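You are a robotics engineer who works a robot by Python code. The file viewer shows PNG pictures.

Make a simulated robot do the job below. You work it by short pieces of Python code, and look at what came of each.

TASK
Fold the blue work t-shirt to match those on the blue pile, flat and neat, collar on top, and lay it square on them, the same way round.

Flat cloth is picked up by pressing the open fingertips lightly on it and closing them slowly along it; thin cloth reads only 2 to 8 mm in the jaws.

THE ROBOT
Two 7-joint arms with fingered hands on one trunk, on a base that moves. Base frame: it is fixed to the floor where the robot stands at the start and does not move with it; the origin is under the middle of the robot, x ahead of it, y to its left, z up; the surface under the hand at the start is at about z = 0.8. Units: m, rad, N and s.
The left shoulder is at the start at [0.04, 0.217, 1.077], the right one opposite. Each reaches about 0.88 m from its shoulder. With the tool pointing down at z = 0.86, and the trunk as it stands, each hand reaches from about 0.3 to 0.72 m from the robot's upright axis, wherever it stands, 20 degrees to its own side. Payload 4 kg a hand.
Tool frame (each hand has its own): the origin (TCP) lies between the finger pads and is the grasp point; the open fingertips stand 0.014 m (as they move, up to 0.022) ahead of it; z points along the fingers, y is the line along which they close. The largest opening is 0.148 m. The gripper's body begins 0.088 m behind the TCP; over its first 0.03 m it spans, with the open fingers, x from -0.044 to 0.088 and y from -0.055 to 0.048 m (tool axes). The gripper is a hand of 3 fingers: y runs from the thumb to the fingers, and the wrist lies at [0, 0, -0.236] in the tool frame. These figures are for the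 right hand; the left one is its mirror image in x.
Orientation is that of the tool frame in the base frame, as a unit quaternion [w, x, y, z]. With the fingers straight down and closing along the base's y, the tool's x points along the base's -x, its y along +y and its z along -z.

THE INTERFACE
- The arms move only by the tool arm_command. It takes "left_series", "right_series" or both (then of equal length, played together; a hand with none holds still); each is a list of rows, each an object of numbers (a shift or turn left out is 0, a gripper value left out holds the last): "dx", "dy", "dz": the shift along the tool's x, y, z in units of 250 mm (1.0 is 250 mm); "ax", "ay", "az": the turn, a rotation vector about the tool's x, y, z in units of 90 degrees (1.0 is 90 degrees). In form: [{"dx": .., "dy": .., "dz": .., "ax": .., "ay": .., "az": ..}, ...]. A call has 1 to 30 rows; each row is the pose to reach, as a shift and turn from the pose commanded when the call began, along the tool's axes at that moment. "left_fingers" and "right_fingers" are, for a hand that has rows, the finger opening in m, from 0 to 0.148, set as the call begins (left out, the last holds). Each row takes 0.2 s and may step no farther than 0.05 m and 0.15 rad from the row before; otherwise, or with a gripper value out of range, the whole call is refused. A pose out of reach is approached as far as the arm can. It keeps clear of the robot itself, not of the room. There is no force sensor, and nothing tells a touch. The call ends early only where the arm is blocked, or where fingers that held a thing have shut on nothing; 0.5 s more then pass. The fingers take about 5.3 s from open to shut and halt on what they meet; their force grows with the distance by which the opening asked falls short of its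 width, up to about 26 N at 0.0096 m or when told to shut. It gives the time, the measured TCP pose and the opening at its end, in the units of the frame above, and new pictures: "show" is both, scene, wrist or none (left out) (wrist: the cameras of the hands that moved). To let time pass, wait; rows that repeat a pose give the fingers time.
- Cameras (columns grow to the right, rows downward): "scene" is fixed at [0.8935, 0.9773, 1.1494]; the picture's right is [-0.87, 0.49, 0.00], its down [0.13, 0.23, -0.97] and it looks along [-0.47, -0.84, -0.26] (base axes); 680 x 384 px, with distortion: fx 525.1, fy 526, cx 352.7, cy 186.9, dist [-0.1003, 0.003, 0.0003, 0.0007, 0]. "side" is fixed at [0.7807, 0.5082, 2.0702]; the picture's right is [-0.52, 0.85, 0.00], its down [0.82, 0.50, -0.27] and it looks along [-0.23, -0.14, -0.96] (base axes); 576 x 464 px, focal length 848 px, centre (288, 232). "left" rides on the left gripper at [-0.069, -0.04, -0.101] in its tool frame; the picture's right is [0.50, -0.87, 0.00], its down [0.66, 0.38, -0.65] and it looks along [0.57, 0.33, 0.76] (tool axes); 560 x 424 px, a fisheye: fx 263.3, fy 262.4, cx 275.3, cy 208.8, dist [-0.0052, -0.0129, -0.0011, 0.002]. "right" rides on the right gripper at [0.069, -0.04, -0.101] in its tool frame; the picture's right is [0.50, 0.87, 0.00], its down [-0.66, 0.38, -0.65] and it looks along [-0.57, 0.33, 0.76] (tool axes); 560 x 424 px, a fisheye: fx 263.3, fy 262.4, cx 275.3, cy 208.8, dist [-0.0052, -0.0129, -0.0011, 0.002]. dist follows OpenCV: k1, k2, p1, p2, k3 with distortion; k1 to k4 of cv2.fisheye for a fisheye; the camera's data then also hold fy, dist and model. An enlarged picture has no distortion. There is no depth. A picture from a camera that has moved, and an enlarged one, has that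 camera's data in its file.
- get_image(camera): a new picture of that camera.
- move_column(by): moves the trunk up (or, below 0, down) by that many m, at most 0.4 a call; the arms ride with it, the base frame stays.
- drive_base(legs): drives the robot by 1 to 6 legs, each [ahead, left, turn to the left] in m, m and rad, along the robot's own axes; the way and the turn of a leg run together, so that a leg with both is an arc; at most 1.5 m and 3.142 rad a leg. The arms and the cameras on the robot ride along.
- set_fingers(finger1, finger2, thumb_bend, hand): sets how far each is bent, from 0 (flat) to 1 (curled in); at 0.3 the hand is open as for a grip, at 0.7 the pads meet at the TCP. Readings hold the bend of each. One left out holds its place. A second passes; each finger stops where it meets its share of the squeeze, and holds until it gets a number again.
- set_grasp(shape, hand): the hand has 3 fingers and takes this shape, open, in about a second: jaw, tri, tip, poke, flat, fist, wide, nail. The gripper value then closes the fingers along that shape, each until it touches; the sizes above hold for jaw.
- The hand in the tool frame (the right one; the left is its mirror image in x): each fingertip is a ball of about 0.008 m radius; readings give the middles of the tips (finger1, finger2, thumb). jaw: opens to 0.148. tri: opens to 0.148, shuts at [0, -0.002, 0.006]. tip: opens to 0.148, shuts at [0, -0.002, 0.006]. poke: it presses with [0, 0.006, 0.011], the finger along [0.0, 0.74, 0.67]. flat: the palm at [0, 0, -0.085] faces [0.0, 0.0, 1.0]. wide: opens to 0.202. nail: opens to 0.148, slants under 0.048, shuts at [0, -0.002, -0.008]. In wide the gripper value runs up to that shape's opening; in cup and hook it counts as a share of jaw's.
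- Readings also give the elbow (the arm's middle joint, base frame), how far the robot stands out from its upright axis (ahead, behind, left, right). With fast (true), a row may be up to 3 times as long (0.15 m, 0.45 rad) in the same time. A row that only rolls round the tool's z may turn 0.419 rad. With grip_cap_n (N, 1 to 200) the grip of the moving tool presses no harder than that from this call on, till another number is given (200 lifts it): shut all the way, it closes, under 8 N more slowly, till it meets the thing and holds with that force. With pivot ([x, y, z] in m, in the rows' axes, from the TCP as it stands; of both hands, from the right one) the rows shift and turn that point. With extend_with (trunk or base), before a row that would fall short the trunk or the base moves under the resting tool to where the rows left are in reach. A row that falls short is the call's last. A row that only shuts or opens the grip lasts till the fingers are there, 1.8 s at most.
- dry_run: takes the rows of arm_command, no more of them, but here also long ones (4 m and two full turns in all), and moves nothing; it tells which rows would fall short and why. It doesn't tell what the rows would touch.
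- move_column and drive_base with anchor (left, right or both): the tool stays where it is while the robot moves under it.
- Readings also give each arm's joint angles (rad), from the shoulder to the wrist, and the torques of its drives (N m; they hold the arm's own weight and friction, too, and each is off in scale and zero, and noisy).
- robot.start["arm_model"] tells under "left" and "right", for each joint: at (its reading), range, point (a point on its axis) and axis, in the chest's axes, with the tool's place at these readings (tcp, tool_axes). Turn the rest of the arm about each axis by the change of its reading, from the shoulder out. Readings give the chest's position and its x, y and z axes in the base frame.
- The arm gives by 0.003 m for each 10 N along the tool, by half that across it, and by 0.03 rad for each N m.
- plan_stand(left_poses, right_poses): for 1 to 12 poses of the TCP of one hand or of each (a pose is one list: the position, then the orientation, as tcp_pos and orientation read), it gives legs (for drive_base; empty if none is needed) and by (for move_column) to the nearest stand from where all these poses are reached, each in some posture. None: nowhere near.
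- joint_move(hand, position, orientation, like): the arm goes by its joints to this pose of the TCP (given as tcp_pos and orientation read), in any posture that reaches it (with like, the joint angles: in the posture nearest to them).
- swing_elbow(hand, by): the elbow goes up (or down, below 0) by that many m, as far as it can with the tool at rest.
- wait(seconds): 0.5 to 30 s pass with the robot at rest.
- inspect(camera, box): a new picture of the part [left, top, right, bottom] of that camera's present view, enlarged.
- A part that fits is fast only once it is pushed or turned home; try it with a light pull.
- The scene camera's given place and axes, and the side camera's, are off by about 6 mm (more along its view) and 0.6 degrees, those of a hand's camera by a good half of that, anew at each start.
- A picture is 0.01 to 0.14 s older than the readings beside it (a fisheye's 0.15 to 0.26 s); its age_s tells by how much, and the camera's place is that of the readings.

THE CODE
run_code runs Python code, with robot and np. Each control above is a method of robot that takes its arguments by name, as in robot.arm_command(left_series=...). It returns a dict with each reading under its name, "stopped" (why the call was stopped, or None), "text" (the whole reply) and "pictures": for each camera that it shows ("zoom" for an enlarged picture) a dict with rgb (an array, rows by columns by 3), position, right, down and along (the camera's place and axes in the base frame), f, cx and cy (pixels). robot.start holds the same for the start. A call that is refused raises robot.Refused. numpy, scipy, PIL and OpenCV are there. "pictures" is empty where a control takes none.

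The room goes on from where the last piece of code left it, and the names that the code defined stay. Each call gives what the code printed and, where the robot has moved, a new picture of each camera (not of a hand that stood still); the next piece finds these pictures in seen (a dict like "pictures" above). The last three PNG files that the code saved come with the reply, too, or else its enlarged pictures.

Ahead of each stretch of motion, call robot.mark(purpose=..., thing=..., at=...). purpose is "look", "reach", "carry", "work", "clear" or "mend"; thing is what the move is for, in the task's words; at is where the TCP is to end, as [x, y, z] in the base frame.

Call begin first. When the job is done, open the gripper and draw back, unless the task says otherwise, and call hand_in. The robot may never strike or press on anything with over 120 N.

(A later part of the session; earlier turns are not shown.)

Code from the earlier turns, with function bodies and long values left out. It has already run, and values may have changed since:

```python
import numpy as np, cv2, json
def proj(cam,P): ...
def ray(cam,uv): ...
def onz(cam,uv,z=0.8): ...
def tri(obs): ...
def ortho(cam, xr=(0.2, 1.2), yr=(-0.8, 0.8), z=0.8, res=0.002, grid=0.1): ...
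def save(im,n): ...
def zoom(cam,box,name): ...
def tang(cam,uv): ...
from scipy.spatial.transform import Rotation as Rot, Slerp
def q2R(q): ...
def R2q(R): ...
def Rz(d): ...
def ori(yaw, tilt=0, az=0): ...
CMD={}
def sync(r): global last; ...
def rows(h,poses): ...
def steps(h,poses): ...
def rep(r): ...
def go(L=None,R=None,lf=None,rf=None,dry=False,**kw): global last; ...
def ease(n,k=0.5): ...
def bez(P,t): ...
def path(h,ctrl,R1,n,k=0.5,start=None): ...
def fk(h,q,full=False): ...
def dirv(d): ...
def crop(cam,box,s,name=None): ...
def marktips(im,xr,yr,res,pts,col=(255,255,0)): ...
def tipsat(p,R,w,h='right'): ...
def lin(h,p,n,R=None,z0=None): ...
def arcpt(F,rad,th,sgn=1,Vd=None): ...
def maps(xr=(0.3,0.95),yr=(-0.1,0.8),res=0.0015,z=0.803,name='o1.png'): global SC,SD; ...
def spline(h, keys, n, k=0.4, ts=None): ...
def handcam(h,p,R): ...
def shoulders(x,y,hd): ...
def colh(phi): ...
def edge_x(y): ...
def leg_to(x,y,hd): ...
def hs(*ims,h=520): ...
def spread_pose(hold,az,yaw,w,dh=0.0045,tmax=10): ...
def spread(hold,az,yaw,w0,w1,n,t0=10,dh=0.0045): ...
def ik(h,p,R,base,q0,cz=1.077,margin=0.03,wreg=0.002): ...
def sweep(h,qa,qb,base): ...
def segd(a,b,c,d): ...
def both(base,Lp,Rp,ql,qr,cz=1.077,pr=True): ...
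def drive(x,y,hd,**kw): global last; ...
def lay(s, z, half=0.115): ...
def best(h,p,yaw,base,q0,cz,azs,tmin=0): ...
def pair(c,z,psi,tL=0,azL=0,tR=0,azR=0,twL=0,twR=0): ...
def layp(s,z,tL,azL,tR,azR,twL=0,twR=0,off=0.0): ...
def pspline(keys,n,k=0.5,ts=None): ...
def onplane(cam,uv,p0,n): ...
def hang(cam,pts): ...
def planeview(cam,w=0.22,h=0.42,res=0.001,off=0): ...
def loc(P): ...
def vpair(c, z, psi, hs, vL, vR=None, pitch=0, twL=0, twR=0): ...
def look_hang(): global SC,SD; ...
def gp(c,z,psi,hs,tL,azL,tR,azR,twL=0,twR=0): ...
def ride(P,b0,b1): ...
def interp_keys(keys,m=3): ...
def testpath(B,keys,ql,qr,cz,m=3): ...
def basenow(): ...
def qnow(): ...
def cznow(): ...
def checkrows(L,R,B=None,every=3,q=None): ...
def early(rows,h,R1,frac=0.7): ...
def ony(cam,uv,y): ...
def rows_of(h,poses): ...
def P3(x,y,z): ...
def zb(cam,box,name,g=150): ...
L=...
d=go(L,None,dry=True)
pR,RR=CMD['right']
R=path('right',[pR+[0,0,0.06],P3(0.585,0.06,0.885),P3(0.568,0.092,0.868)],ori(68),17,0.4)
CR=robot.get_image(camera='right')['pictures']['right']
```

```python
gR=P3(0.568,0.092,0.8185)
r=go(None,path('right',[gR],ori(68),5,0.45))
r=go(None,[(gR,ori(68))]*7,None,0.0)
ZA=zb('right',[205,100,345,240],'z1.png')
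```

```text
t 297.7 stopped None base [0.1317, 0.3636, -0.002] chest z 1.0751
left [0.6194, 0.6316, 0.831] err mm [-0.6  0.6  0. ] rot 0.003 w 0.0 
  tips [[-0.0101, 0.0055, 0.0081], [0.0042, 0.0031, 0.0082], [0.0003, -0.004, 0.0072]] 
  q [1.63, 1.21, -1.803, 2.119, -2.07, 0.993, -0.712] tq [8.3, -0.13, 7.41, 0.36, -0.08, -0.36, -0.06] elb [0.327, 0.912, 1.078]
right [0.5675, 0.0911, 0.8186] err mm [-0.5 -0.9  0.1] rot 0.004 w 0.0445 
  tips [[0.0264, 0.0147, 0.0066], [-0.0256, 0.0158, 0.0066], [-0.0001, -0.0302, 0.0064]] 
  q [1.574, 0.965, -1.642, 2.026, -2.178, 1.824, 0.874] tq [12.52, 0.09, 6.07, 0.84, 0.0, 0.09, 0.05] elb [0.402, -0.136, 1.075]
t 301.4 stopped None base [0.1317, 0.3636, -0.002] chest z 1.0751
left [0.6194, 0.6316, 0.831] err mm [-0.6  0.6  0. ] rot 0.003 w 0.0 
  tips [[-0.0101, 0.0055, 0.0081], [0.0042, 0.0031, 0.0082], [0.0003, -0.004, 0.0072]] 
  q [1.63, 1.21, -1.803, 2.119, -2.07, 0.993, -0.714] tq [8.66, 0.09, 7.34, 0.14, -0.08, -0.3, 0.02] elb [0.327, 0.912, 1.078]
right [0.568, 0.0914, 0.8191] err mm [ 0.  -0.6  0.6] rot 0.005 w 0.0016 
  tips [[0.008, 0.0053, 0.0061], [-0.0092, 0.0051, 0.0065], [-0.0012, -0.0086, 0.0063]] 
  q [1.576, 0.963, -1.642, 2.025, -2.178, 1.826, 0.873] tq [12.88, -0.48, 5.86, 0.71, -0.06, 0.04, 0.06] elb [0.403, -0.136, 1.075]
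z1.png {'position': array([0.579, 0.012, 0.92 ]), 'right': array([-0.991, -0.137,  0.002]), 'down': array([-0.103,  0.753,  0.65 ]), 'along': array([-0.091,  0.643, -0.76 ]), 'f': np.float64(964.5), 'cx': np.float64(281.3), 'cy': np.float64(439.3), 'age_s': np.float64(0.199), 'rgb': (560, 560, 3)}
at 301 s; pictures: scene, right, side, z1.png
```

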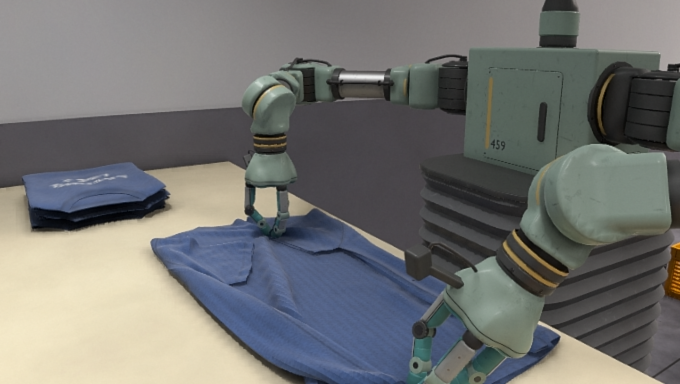

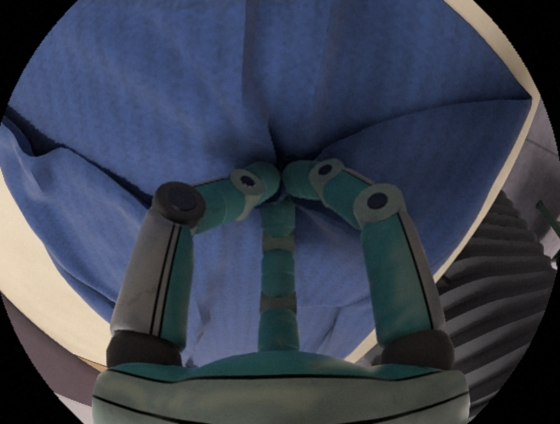

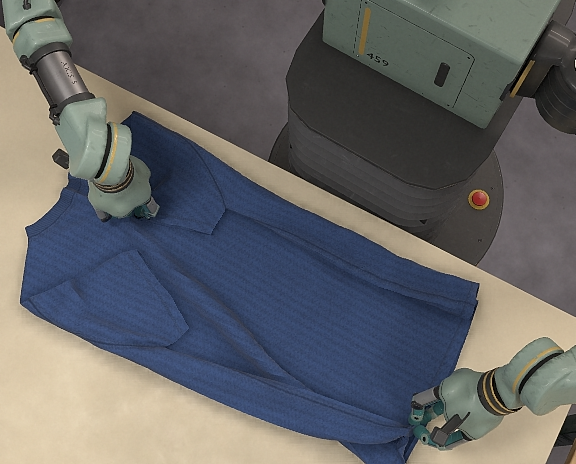

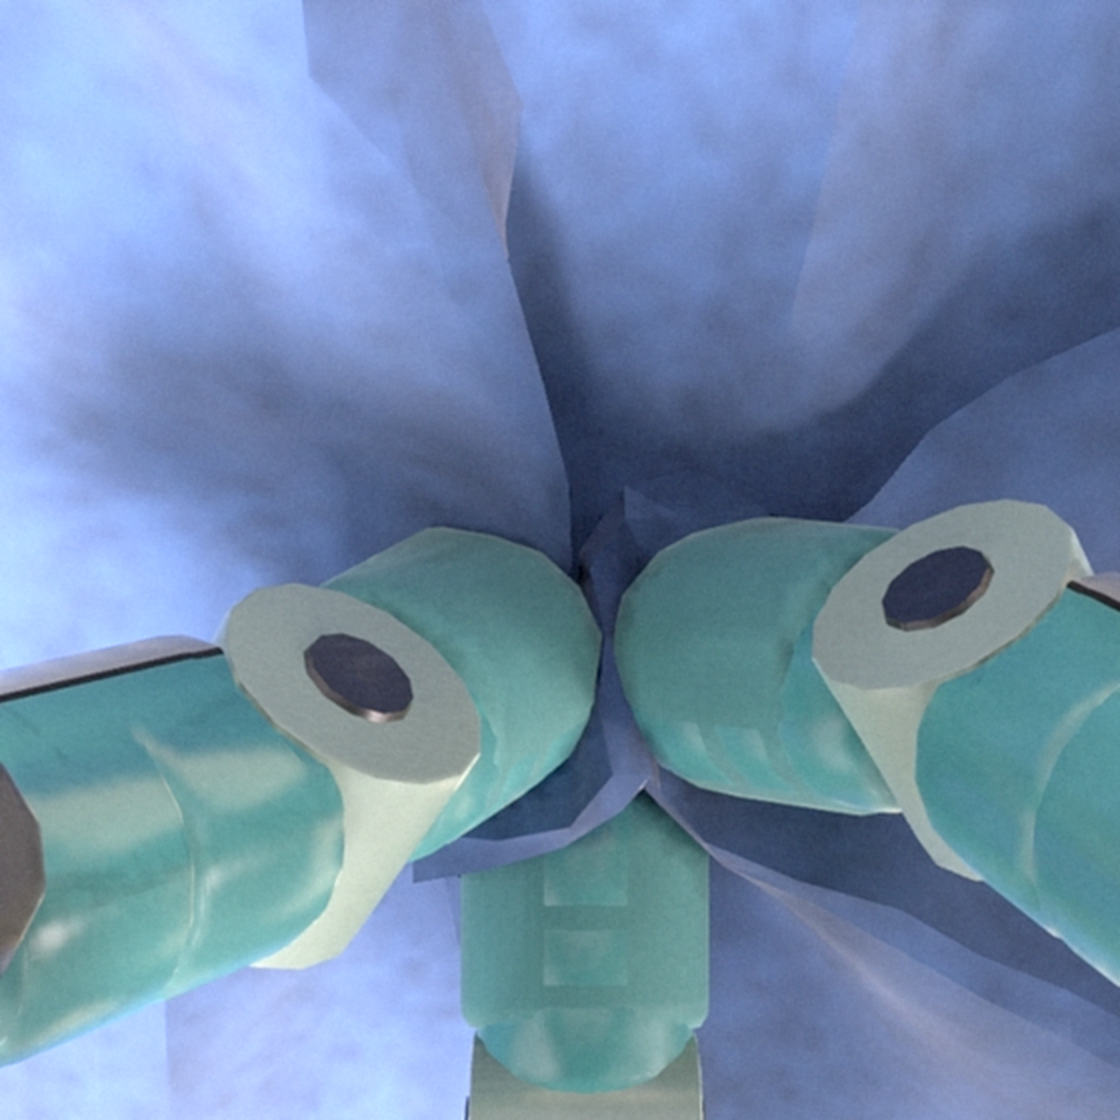

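```python
robot.mark(purpose='work',thing='near sleeve of the blue work t-shirt',at=[0.435,0.10,0.85])
r=go(None,path('right',[gR+[0,0,0.02],P3(0.545,0.094,0.862)],ori(68),5,0.45))
ZA=zb('scene',[170,170,370,283],'z1.png')
```

```text
t 302.9 stopped None base [0.1317, 0.3636, -0.002] chest z 1.075
left [0.6195, 0.6316, 0.831] err mm [-0.5  0.6  0. ] rot 0.004 w 0.0 
  tips [[-0.0101, 0.0055, 0.0081], [0.0042, 0.0031, 0.0082], [0.0003, -0.004, 0.0072]] 
  q [1.63, 1.21, -1.803, 2.119, -2.07, 0.993, -0.714] tq [8.61, -0.68, 7.84, -0.1, -0.09, -0.34, 0.02] elb [0.327, 0.912, 1.078]
right [0.5447, 0.0935, 0.8621] err mm [-0.3 -0.5  0.1] rot 0.005 w 0.0016 
  tips [[0.008, 0.0053, 0.0061], [-0.0092, 0.0051, 0.0065], [-0.0012, -0.0086, 0.0063]] 
  q [1.665, 0.997, -1.609, 2.117, -2.135, 1.923, 0.885] tq [12.94, -0.62, 6.17, 0.12, 0.06, 0.1, -0.02] elb [0.392, -0.143, 1.096]
z1.png {'position': array([0.894, 0.977, 1.149]), 'right': array([-0.872,  0.489,  0.   ]), 'down': array([ 0.127,  0.227, -0.966]), 'along': array([-0.472, -0.842, -0.261]), 'f': np.float64(1757.7), 'cx': np.float64(621.7), 'cy': np.float64(57.8), 'age_s': np.float64(0.117), 'rgb': (385, 680, 3)}
at 303 s; pictures: scene, right, side, z1.png
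```

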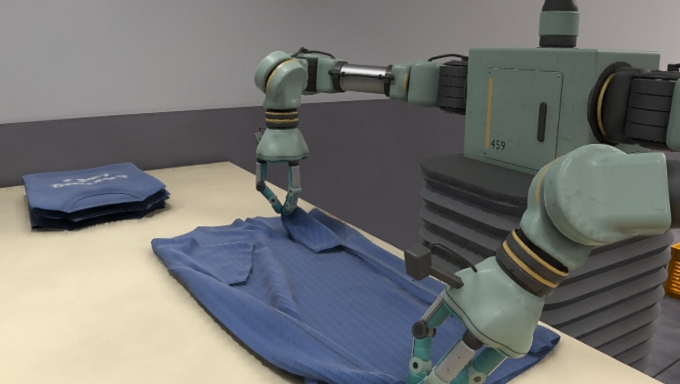

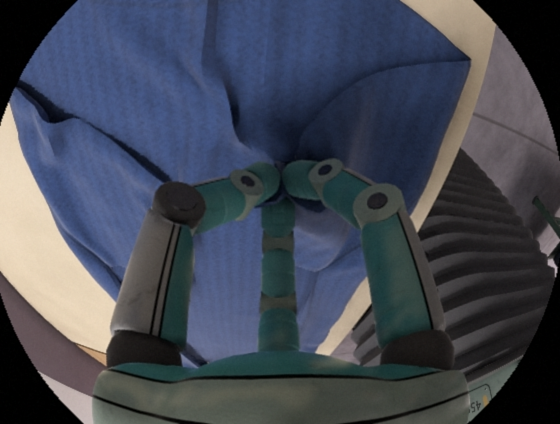

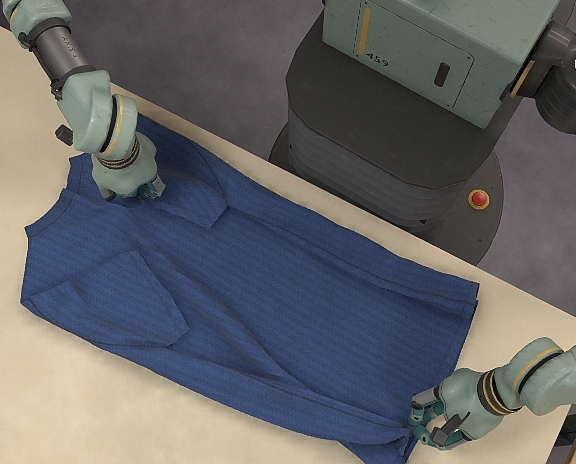

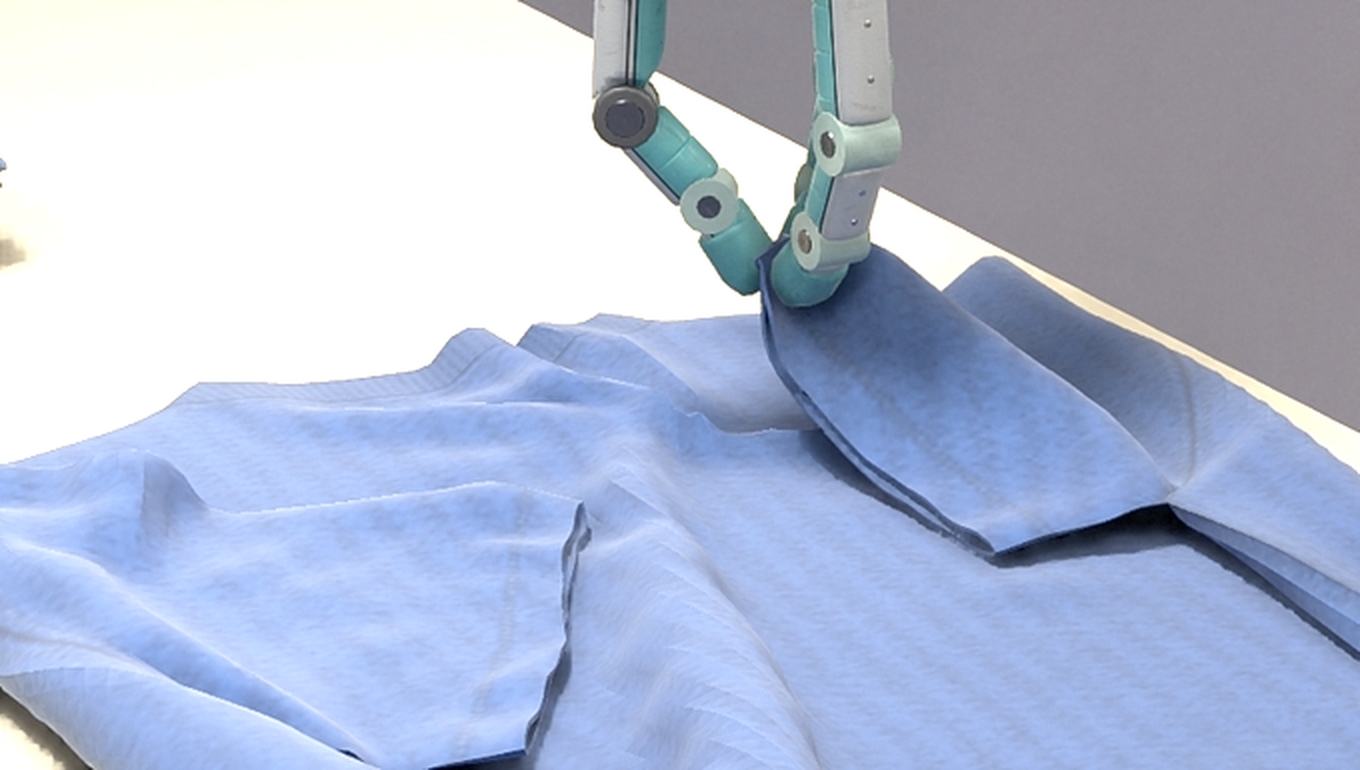

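```python
Re=ori(68,10,180)
e0=P3(0.450,0.070,0.8205)
R=path('right',[P3(0.50,0.088,0.885),P3(0.452,0.072,0.865),e0],Re,9,0.45)
R+=[(e0+[-0.022*t,-0.002*t,-0.0008],Re) for t in ease(4,0.4)]
d=go(None,R,dry=True)
if 'every row is in reach' in d['text']:
    r=go(None,R)
```

```text
[('right', (np.float64(0.0167), 0.024))]
every row is in reach
right fingertips at the last pose, as now bent (base frame): [[0.419, 0.062, 0.815], [0.426, 0.077, 0.814], [0.434, 0.064, 0.812]]
t 308.3 stopped None base [0.1317, 0.3636, -0.002] chest z 1.0755
left [0.6194, 0.6318, 0.8309] err mm [-0.6  0.8 -0.1] rot 0.003 w 0.0 
  tips [[-0.0101, 0.0055, 0.0081], [0.0042, 0.0031, 0.0082], [0.0003, -0.004, 0.0072]] 
  q [1.628, 1.208, -1.805, 2.117, -2.07, 0.991, -0.714] tq [8.99, -0.29, 7.33, 0.45, 0.04, -0.36, 0.03] elb [0.327, 0.912, 1.079]
right [0.4294, 0.0678, 0.8218] err mm [ 1.4 -0.2  2.1] rot 0.007 w 0.002 
  tips [[0.008, 0.0053, 0.0061], [-0.0092, 0.0051, 0.0065], [-0.0012, -0.0086, 0.0063]] 
  q [1.58, 1.183, -1.665, 2.375, -2.091, 1.906, 0.96] tq [6.95, 0.17, 4.03, 1.58, 0.28, 0.44, 0.05] elb [0.335, -0.18, 1.075]
at 308 s; pictures: scene, right, side
```

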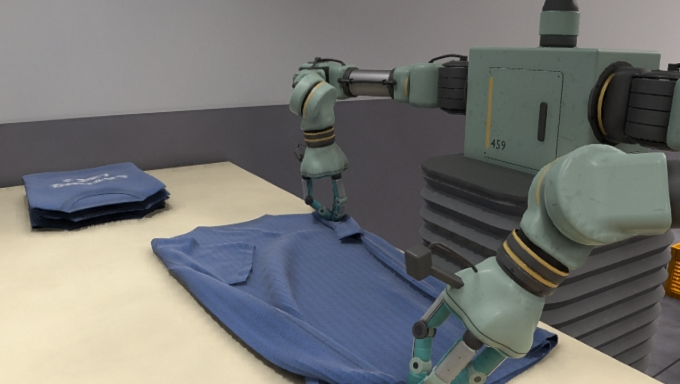

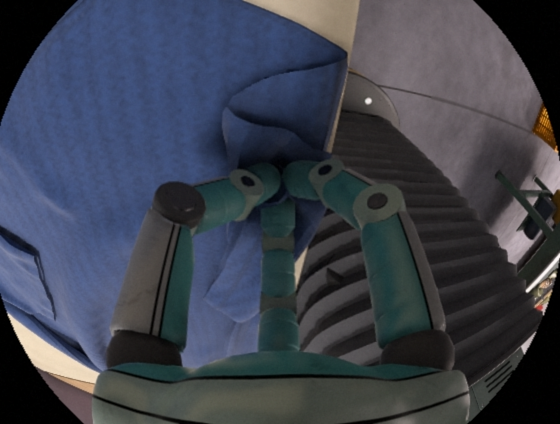

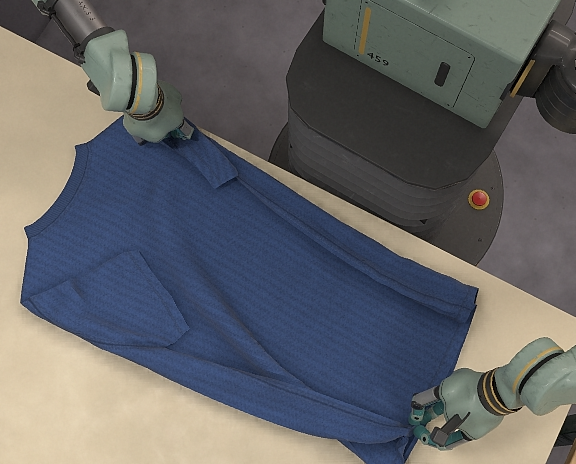

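```python
robot.mark(purpose='reach',thing='far sleeve of the blue work t-shirt',at=[0.641,0.14,0.82])
pR,RR=CMD['right']
s0=(pR+[0,0,0.010],RR)
R=[(pR+[0,0,0.006],RR),s0]+path('right',[pR+[0,0,0.08],P3(0.55,0.12,0.91),P3(0.641,0.140,0.865)],ori(45),14,0.4,start=s0)
r=go(None,R,None,0.038)
CR=robot.get_image(camera='right')['pictures']['right']; CR1=CR
SD=robot.get_image(camera='side')['pictures']['side']
save(np.hstack([ortho(CR,(0.56,0.76),(0.04,0.26),0.81,0.0004,0.02),ortho(SD,(0.38,0.78),(-0.06,0.3),0.81,0.0008,0.05)]),'o1.png')
ZA=zb('right',[205,80,345,220],'z1.png')
```

```text
t 312.1 stopped None base [0.1317, 0.3636, -0.002] chest z 1.0755
left [0.6196, 0.6318, 0.8309] err mm [-0.4  0.8 -0.1] rot 0.004 w 0.0 
  tips [[-0.0101, 0.0055, 0.0081], [0.0042, 0.0031, 0.0082], [0.0003, -0.004, 0.0072]] 
  q [1.63, 1.21, -1.805, 2.121, -2.072, 0.993, -0.712] tq [8.95, 0.0, 7.49, 0.32, -0.01, -0.38, -0.04] elb [0.326, 0.912, 1.079]
right [0.6411, 0.1397, 0.8647] err mm [ 0.1 -0.3 -0.3] rot 0.002 w 0.039 
  tips [[0.0239, 0.014, 0.006], [-0.0243, 0.0124, 0.0068], [-0.0001, -0.0275, 0.0055]] 
  q [1.632, 0.74, -1.574, 1.731, -2.157, 1.946, 1.143] tq [15.71, -1.11, 7.02, 0.24, -0.06, -0.02, 0.09] elb [0.459, -0.077, 1.094]
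z1.png {'position': array([0.62 , 0.062, 0.965]), 'right': array([-0.965,  0.261, -0.001]), 'down': array([0.197, 0.731, 0.653]), 'along': array([ 0.171,  0.63 , -0.757]), 'f': np.float64(938.3), 'cx': np.float64(281.3), 'cy': np.float64(517.8), 'age_s': np.float64(0.197), 'rgb': (560, 560, 3)}
at 313 s; pictures: scene, right, side, o1.png, z1.png
```

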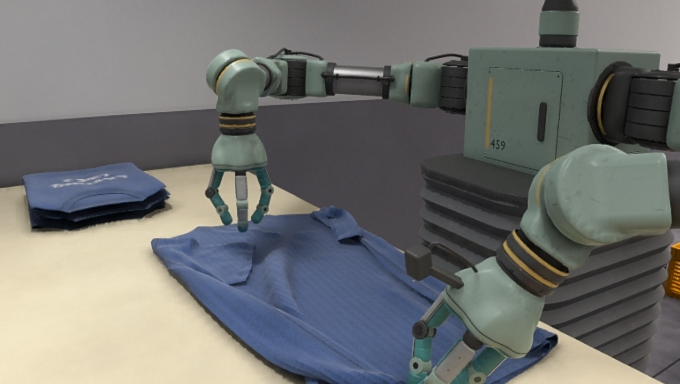

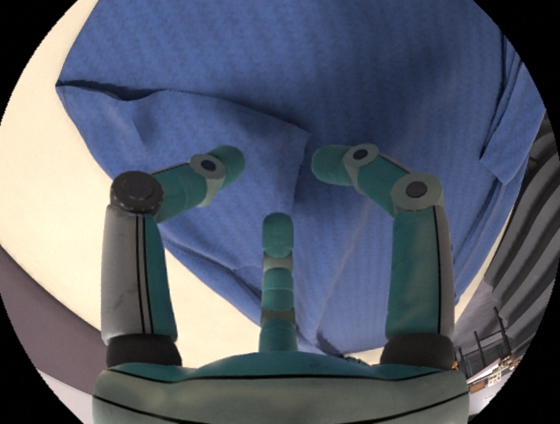

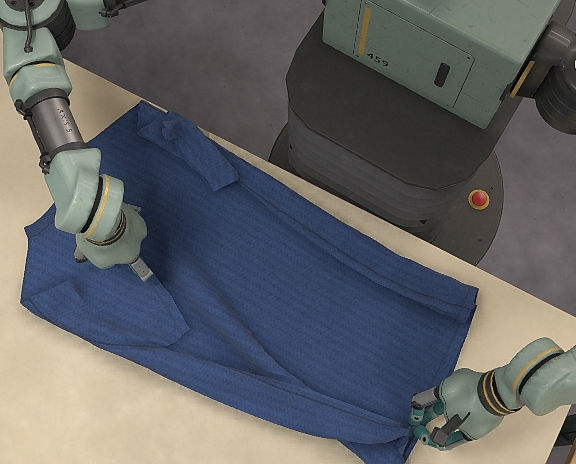

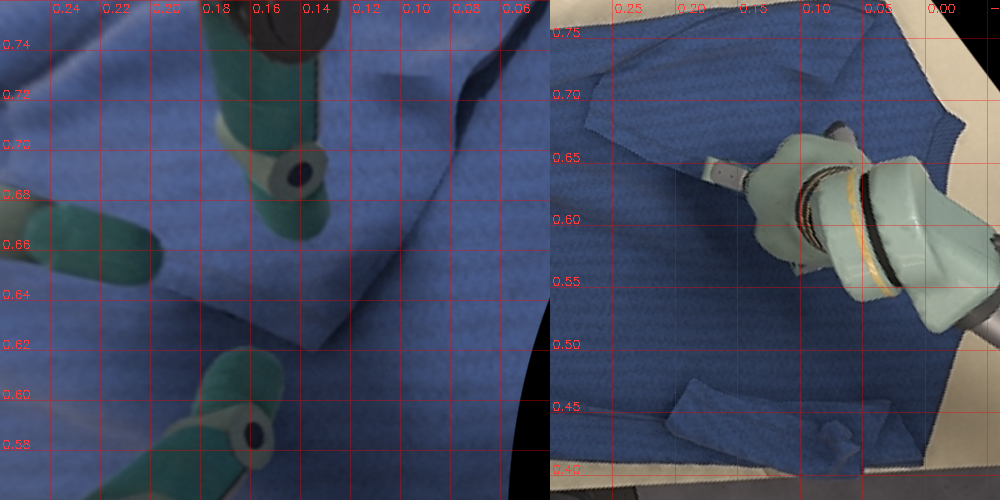

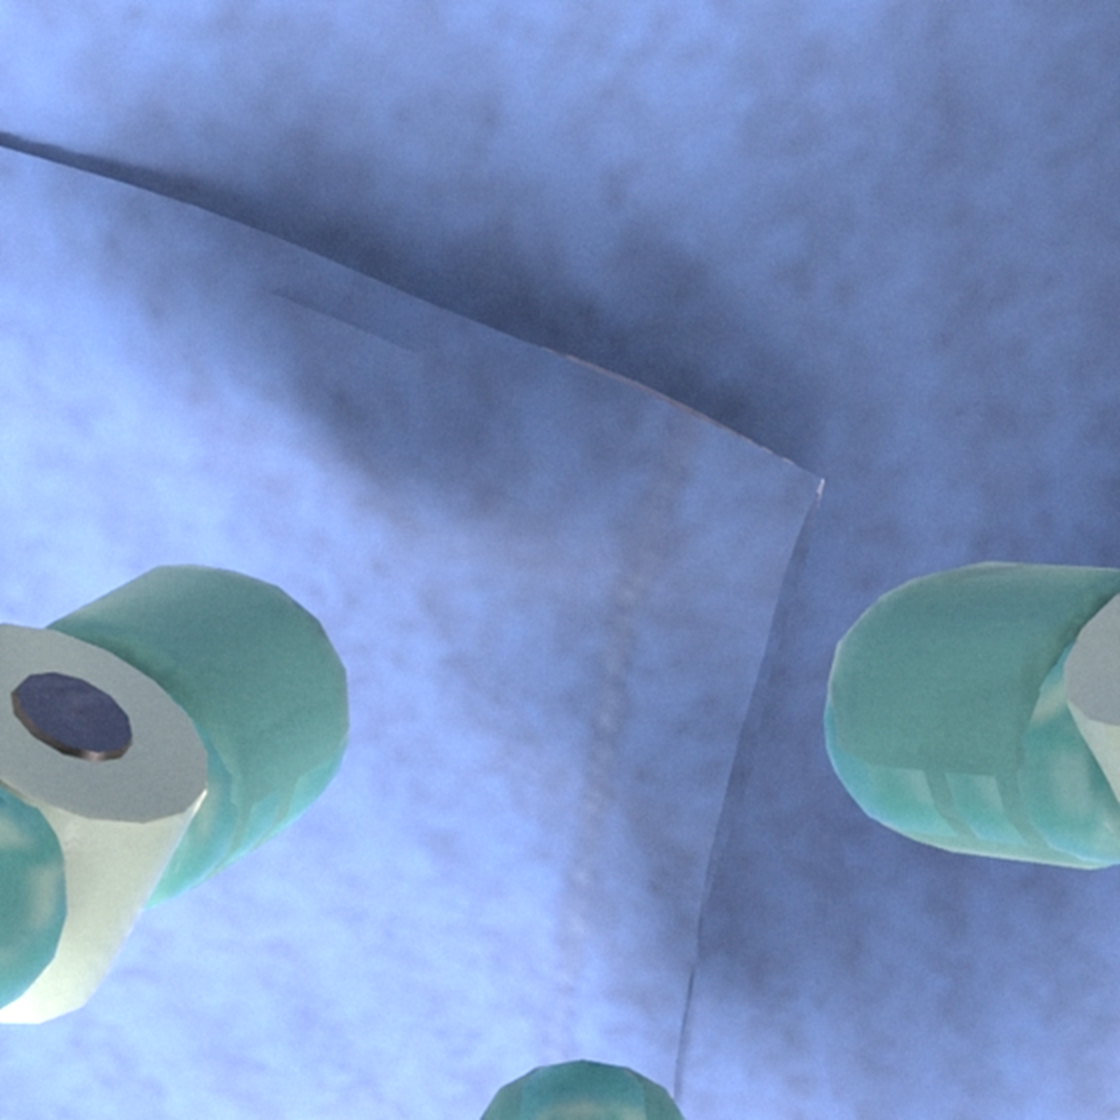

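```python
gR=P3(0.638,0.1395,0.8205); Rg=ori(45,3.5,195)
r=go(None,path('right',[gR],Rg,5,0.45))
r=go(None,[(gR,Rg)]*3,None,0.0)
ZA=zb('right',[205,100,345,240],'z1.png')
```

```text
t 316.4 stopped None base [0.1317, 0.3636, -0.002] chest z 1.0755
left [0.6195, 0.6318, 0.8309] err mm [-0.5  0.8 -0.1] rot 0.004 w 0.0 
  tips [[-0.0101, 0.0055, 0.0081], [0.0042, 0.0031, 0.0082], [0.0003, -0.004, 0.0072]] 
  q [1.63, 1.21, -1.805, 2.121, -2.072, 0.993, -0.712] tq [8.83, -0.21, 7.23, 0.54, -0.09, -0.37, 0.05] elb [0.326, 0.912, 1.079]
right [0.6379, 0.1392, 0.8202] err mm [-0.1 -0.3 -0.3] rot 0.005 w 0.039 
  tips [[0.0239, 0.014, 0.006], [-0.0226, 0.0128, 0.0058], [-0.0001, -0.0275, 0.0055]] 
  q [1.555, 0.716, -1.604, 1.684, -2.169, 1.911, 1.141] tq [16.11, -0.76, 6.46, 0.54, 0.03, 0.06, 0.1] elb [0.465, -0.07, 1.071]
t 319.9 stopped None base [0.1317, 0.3636, -0.002] chest z 1.0755
left [0.6195, 0.6319, 0.8309] err mm [-0.5  0.9 -0.1] rot 0.004 w 0.0 
  tips [[-0.0101, 0.0055, 0.0081], [0.0042, 0.0031, 0.0082], [0.0003, -0.004, 0.0072]] 
  q [1.63, 1.21, -1.805, 2.121, -2.072, 0.993, -0.712] tq [8.67, -0.27, 7.4, 0.36, -0.06, -0.4, 0.03] elb [0.326, 0.912, 1.079]
right [0.6378, 0.1385, 0.8206] err mm [-0.2 -1.   0.1] rot 0.004 w 0.0 
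  tips [[0.0081, 0.0056, 0.008], [-0.0098, 0.0061, 0.0081], [-0.0002, -0.0075, 0.0072]] 
  q [1.555, 0.717, -1.604, 1.684, -2.168, 1.911, 1.14] tq [16.75, 0.65, 6.25, 0.63, 0.04, 0.2, 0.03] elb [0.464, -0.07, 1.071]
z1.png {'position': array([0.623, 0.063, 0.924]), 'right': array([-0.963,  0.263,  0.052]), 'down': array([0.236, 0.741, 0.628]), 'along': array([ 0.127,  0.618, -0.776]), 'f': np.float64(964.5), 'cx': np.float64(281.3), 'cy': np.float64(439.3), 'age_s': np.float64(0.206), 'rgb': (560, 560, 3)}
at 320 s; pictures: scene, right, side, z1.png
```

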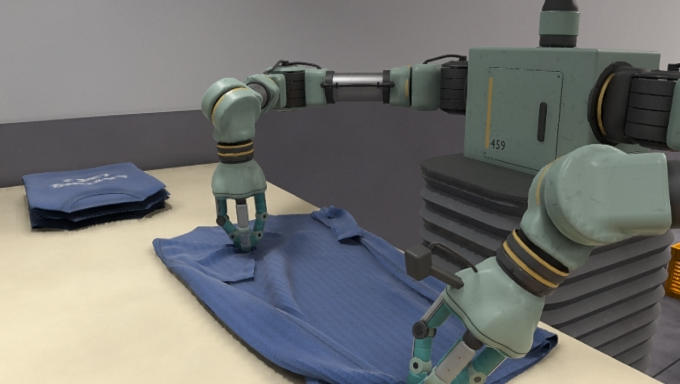

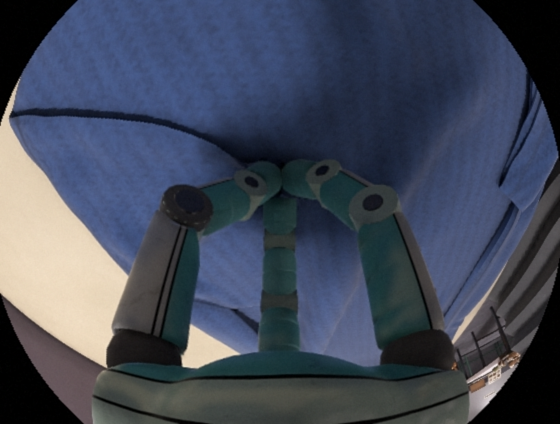

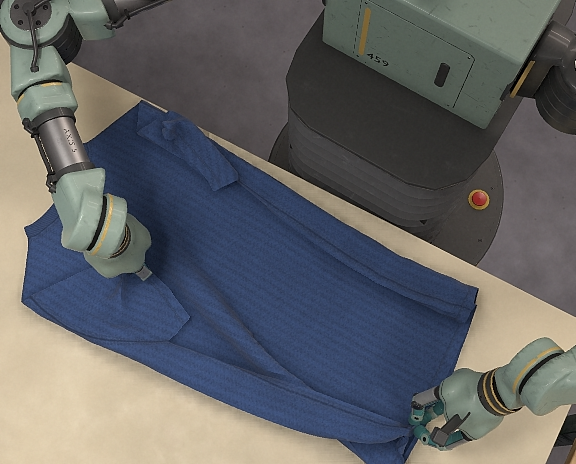

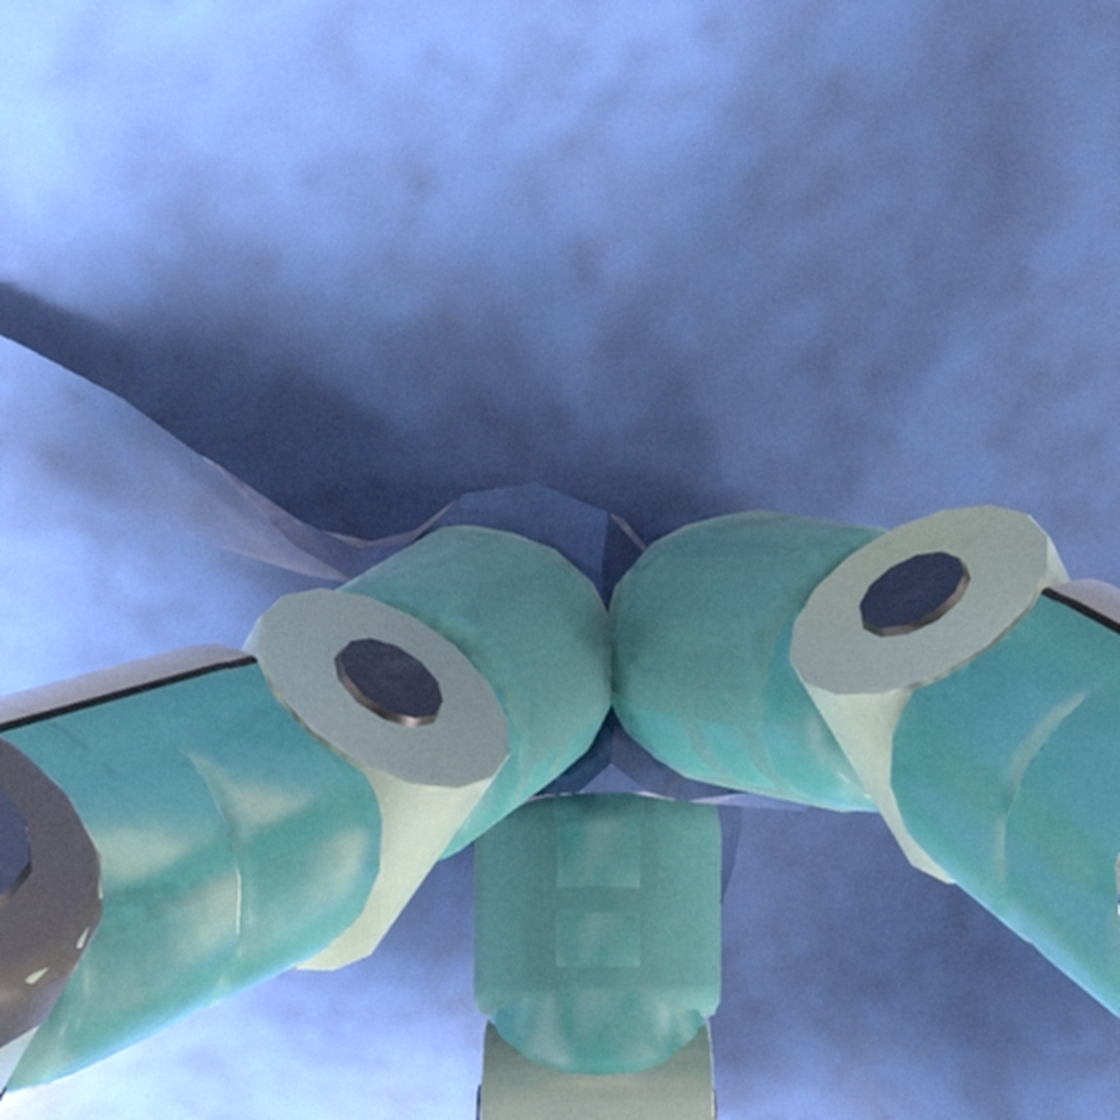

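```python
robot.mark(purpose='work',thing='far side of the blue work t-shirt',at=[0.527,0.105,0.835])
pL,RL=CMD['left']
R=path('right',[gR+[-0.005,-0.005,0.05],P3(0.575,0.112,0.885),P3(0.532,0.105,0.848)],ori(52,8,0),11,0.45)
L=path('left',[pL+[0.003,-0.004,0.025],P3(0.622,0.622,0.850)],ori(8,28,-35),11,0.45)
d=go(L,R,dry=True)
if 'every row is in reach' in d['text']:
    r=go(L,R)
    SD=robot.get_image(camera='side')['pictures']['side']; CL=robot.get_image(camera='left')['pictures']['left']
    save(np.hstack([ortho(SD,(0.35,0.85),(-0.08,0.7),0.808,0.001,0.05),ortho(CL,(0.35,0.85),(0.3,0.7),0.808,0.001,0.05)]),'o1.png')
```

```text
[('left', (np.float64(0.0037), 0.011)), ('right', (np.float64(0.0152), 0.026))]
every row is in reach
left fingertips at the last pose, as now bent (base frame): [[0.634, 0.627, 0.844], [0.621, 0.622, 0.841], [0.625, 0.615, 0.845]]
right fingertips at the last pose, as now bent (base frame): [[0.524, 0.102, 0.838], [0.534, 0.115, 0.84], [0.538, 0.1, 0.842]]
t 322.7 stopped None base [0.1317, 0.3636, -0.002] chest z 1.0789
left [0.6218, 0.6222, 0.8504] err mm [-0.2  0.2  0.4] rot 0.004 w 0.0 
  tips [[-0.0101, 0.0055, 0.0081], [0.0042, 0.0031, 0.0082], [0.0003, -0.004, 0.0072]] 
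  q [1.705, 1.134, -1.808, 2.122, -2.107, 1.161, -0.696] tq [9.92, -1.1, 7.37, 0.36, -0.18, -0.19, 0.01] elb [0.35, 0.899, 1.097]
right [0.5321, 0.1035, 0.848] err mm [ 0.1 -1.5  0. ] rot 0.004 w 0.0 
  tips [[0.0081, 0.0056, 0.008], [-0.0098, 0.0061, 0.0081], [-0.0002, -0.0075, 0.0072]] 
  q [1.578, 1.035, -1.564, 2.292, -2.283, 1.859, 1.33] tq [11.29, 0.0, 5.96, 1.08, -0.16, 0.0, 0.04] elb [0.381, -0.152, 1.081]
at 323 s; pictures: scene, right, left, side, o1.png
```

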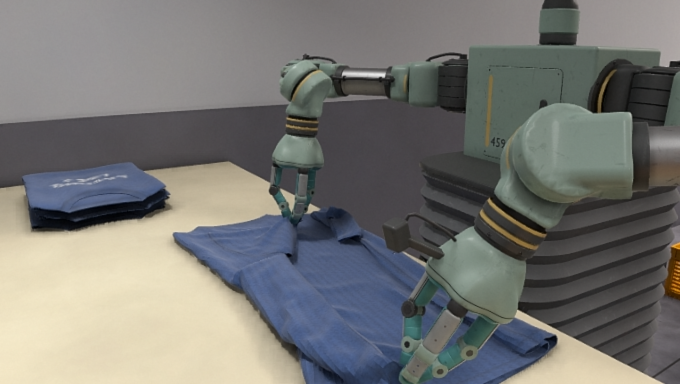

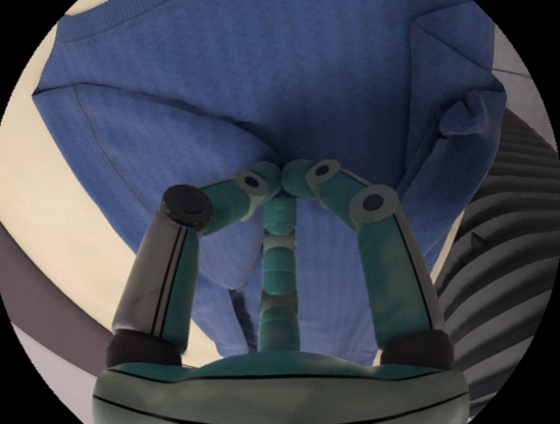

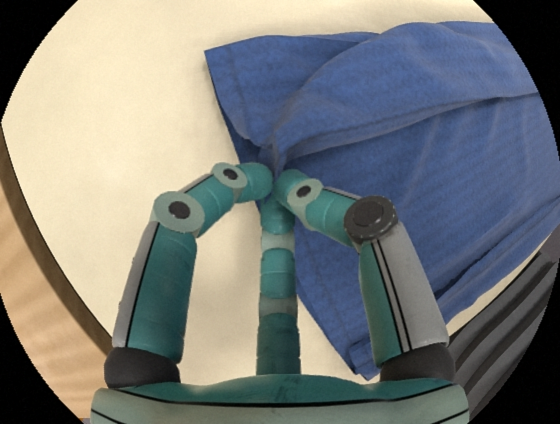

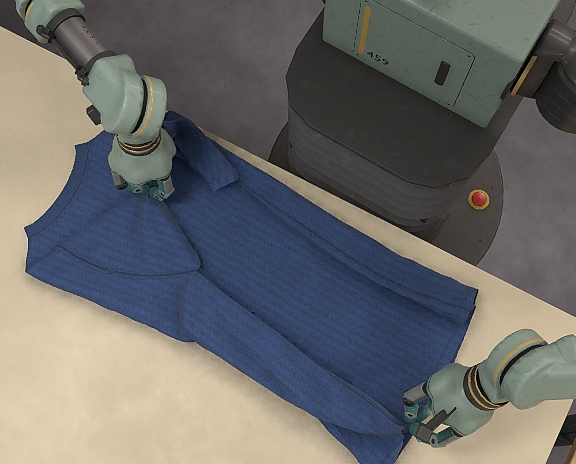

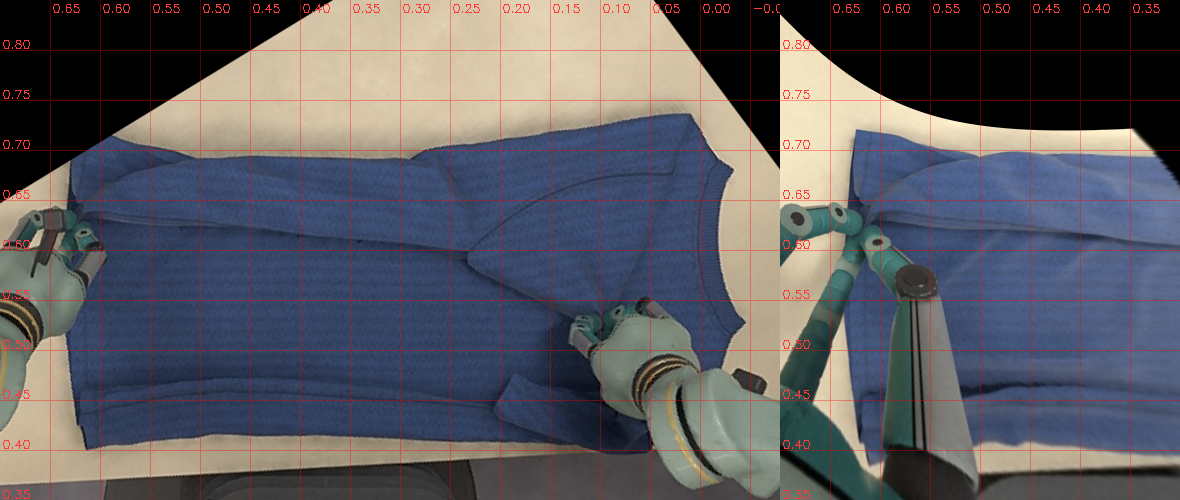

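```python
def slerpR(Ra,Rb,t): return Slerp([0,1],Rot.from_matrix([Ra,Rb]))(float(np.clip(t,0,1))).as_matrix()
def arcp(x0,y,rho,th,z0=0.808): return P3(x0+rho*np.cos(np.radians(th)),y,z0+rho*np.sin(np.radians(th)))
pL,RL=CMD['left']; pR,RR=CMD['right']
n=11; L=[];R=[]
for t in ease(n,0.45):
    th=167+(72-167)*t; u=min(1,t*3)
    R.append((arcp(0.732,0.105+0.033*u,0.204-0.022*u,th),slerpR(RR,ori(50,4,0),t)))
    thL=158+(72-158)*t
    L.append((arcp(0.722,0.622-0.004*u,0.108-0.012*u,thL),slerpR(RL,ori(20,6,-70),t)))
print(R[0][0],L[0][0],R[-1][0],L[-1][0])
d=go(L,R,dry=True)
if 'every row is in reach' in d['text']:
    r=go(L,R)
```

```text
[0.5426013  0.1109876  0.87227627] [0.62788071 0.62127423 0.85637355] [0.78824109 0.138      0.98109229] [0.75166563 0.618      0.89930143]
[('left', (np.float64(0.016), 0.052)), ('right', (np.float64(0.0338), 0.009))]
every row is in reach
left fingertips at the last pose, as now bent (base frame): [[0.759, 0.626, 0.891], [0.747, 0.618, 0.891], [0.754, 0.612, 0.893]]
right fingertips at the last pose, as now bent (base frame): [[0.779, 0.135, 0.972], [0.79, 0.148, 0.973], [0.794, 0.133, 0.974]]
t 326.4 stopped None base [0.1317, 0.3636, -0.002] chest z 1.0789
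left [0.752, 0.6181, 0.8992] err mm [ 0.3  0.1 -0.1] rot 0.002 w 0.0 
  tips [[-0.0101, 0.0055, 0.0081], [0.0042, 0.0031, 0.0082], [0.0003, -0.004, 0.0072]] 
  q [1.822, 0.579, -1.887, 1.154, -1.758, 1.695, -1.215] tq [15.61, -0.91, 6.5, -2.09, 0.12, -0.06, 0.01] elb [0.483, 0.757, 1.15]
right [0.7889, 0.1368, 0.9801] err mm [ 0.7 -1.2 -1. ] rot 0.006 w 0.0 
  tips [[0.0081, 0.0056, 0.008], [-0.0098, 0.0061, 0.0081], [-0.0002, -0.0075, 0.0072]] 
  q [1.845, 0.384, -1.691, 0.855, -2.082, 2.03, 0.485] tq [21.37, -1.29, 4.66, -0.12, -0.01, 0.1, 0.06] elb [0.507, 0.038, 1.171]
at 326 s; pictures: scene, right, left, side
```

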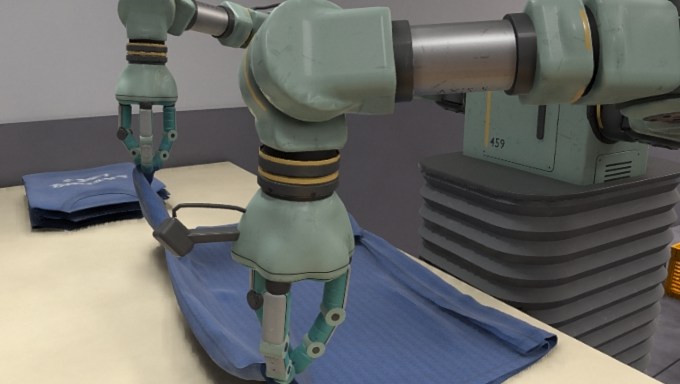

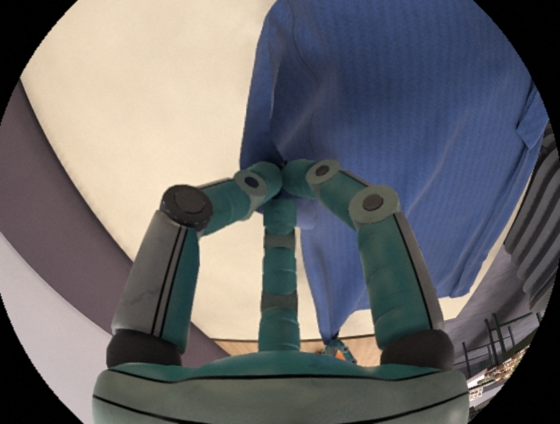

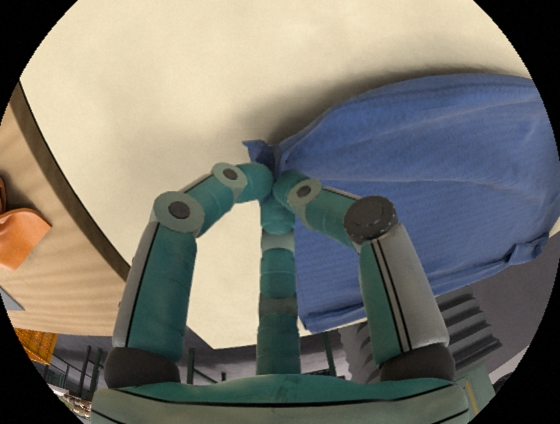

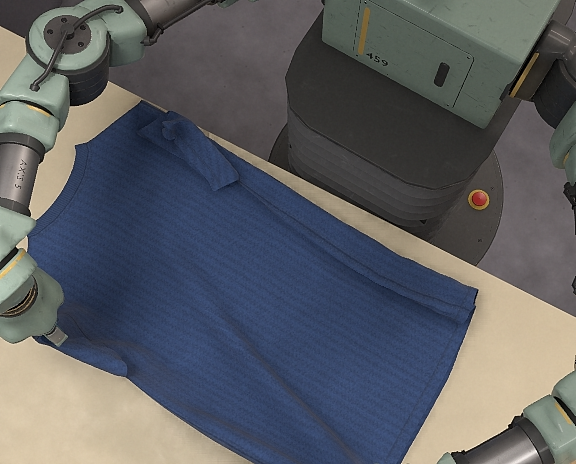

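```python
pL,RL=CMD['left']; pR,RR=CMD['right']
n=13; L=[];R=[]
for t in ease(n,0.45):
    th=72+(169-72)*t
    R.append((arcp(0.732,0.138,0.182-0.03*np.sin(np.pi*t)+0.008*t,th),slerpR(RR,ori(50,20,0),t)))
    thL=72+(164-72)*t
    L.append((arcp(0.722,0.618-0.003*t,0.096-0.008*np.sin(np.pi*t)+0.005*t,thL),slerpR(RL,ori(8,33,-30),t)))
print(R[-1][0],L[-1][0])
d=go(L,R,dry=True)
if 'every row is in reach' in d['text']:
    r=go(L,R)
    SD=robot.get_image(camera='side')['pictures']['side']; CL=robot.get_image(camera='left')['pictures']['left']
    save(np.hstack([ortho(SD,(0.35,0.85),(-0.08,0.7),0.808,0.001,0.05),ortho(CL,(0.35,0.85),(0.3,0.7),0.808,0.001,0.05)]),'o1.png')
```

```text
[0.54549084 0.138      0.84425371] [0.62491257 0.615      0.83583937]
[('left', (np.float64(0.0137), 0.052)), ('right', (np.float64(0.0251), 0.026))]
every row is in reach
left fingertips at the last pose, as now bent (base frame): [[0.637, 0.62, 0.831], [0.625, 0.615, 0.826], [0.629, 0.608, 0.832]]
right fingertips at the last pose, as now bent (base frame): [[0.539, 0.135, 0.833], [0.549, 0.148, 0.837], [0.553, 0.133, 0.839]]
t 329.8 stopped None base [0.1317, 0.3636, -0.002] chest z 1.0761
left [0.6251, 0.6155, 0.8356] err mm [ 0.2  0.5 -0.2] rot 0.004 w 0.0 
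  tips [[-0.0101, 0.0055, 0.0081], [0.0042, 0.0031, 0.0082], [0.0003, -0.004, 0.0072]] 
  q [1.658, 1.143, -1.831, 2.187, -2.283, 1.077, -0.532] tq [8.74, 0.2, 7.31, 0.83, -0.28, -0.36, 0.08] elb [0.348, 0.901, 1.085]
right [0.545, 0.1378, 0.8441] err mm [-0.5 -0.2 -0.2] rot 0.006 w 0.0 
  tips [[0.0081, 0.0056, 0.008], [-0.0098, 0.0061, 0.0081], [-0.0002, -0.0075, 0.0072]] 
  q [1.55, 0.963, -1.581, 2.429, -2.531, 1.848, 1.59] tq [11.22, 0.14, 5.44, 1.41, -0.26, -0.01, 0.07] elb [0.402, -0.136, 1.072]
at 330 s; pictures: scene, right, left, side, o1.png
```

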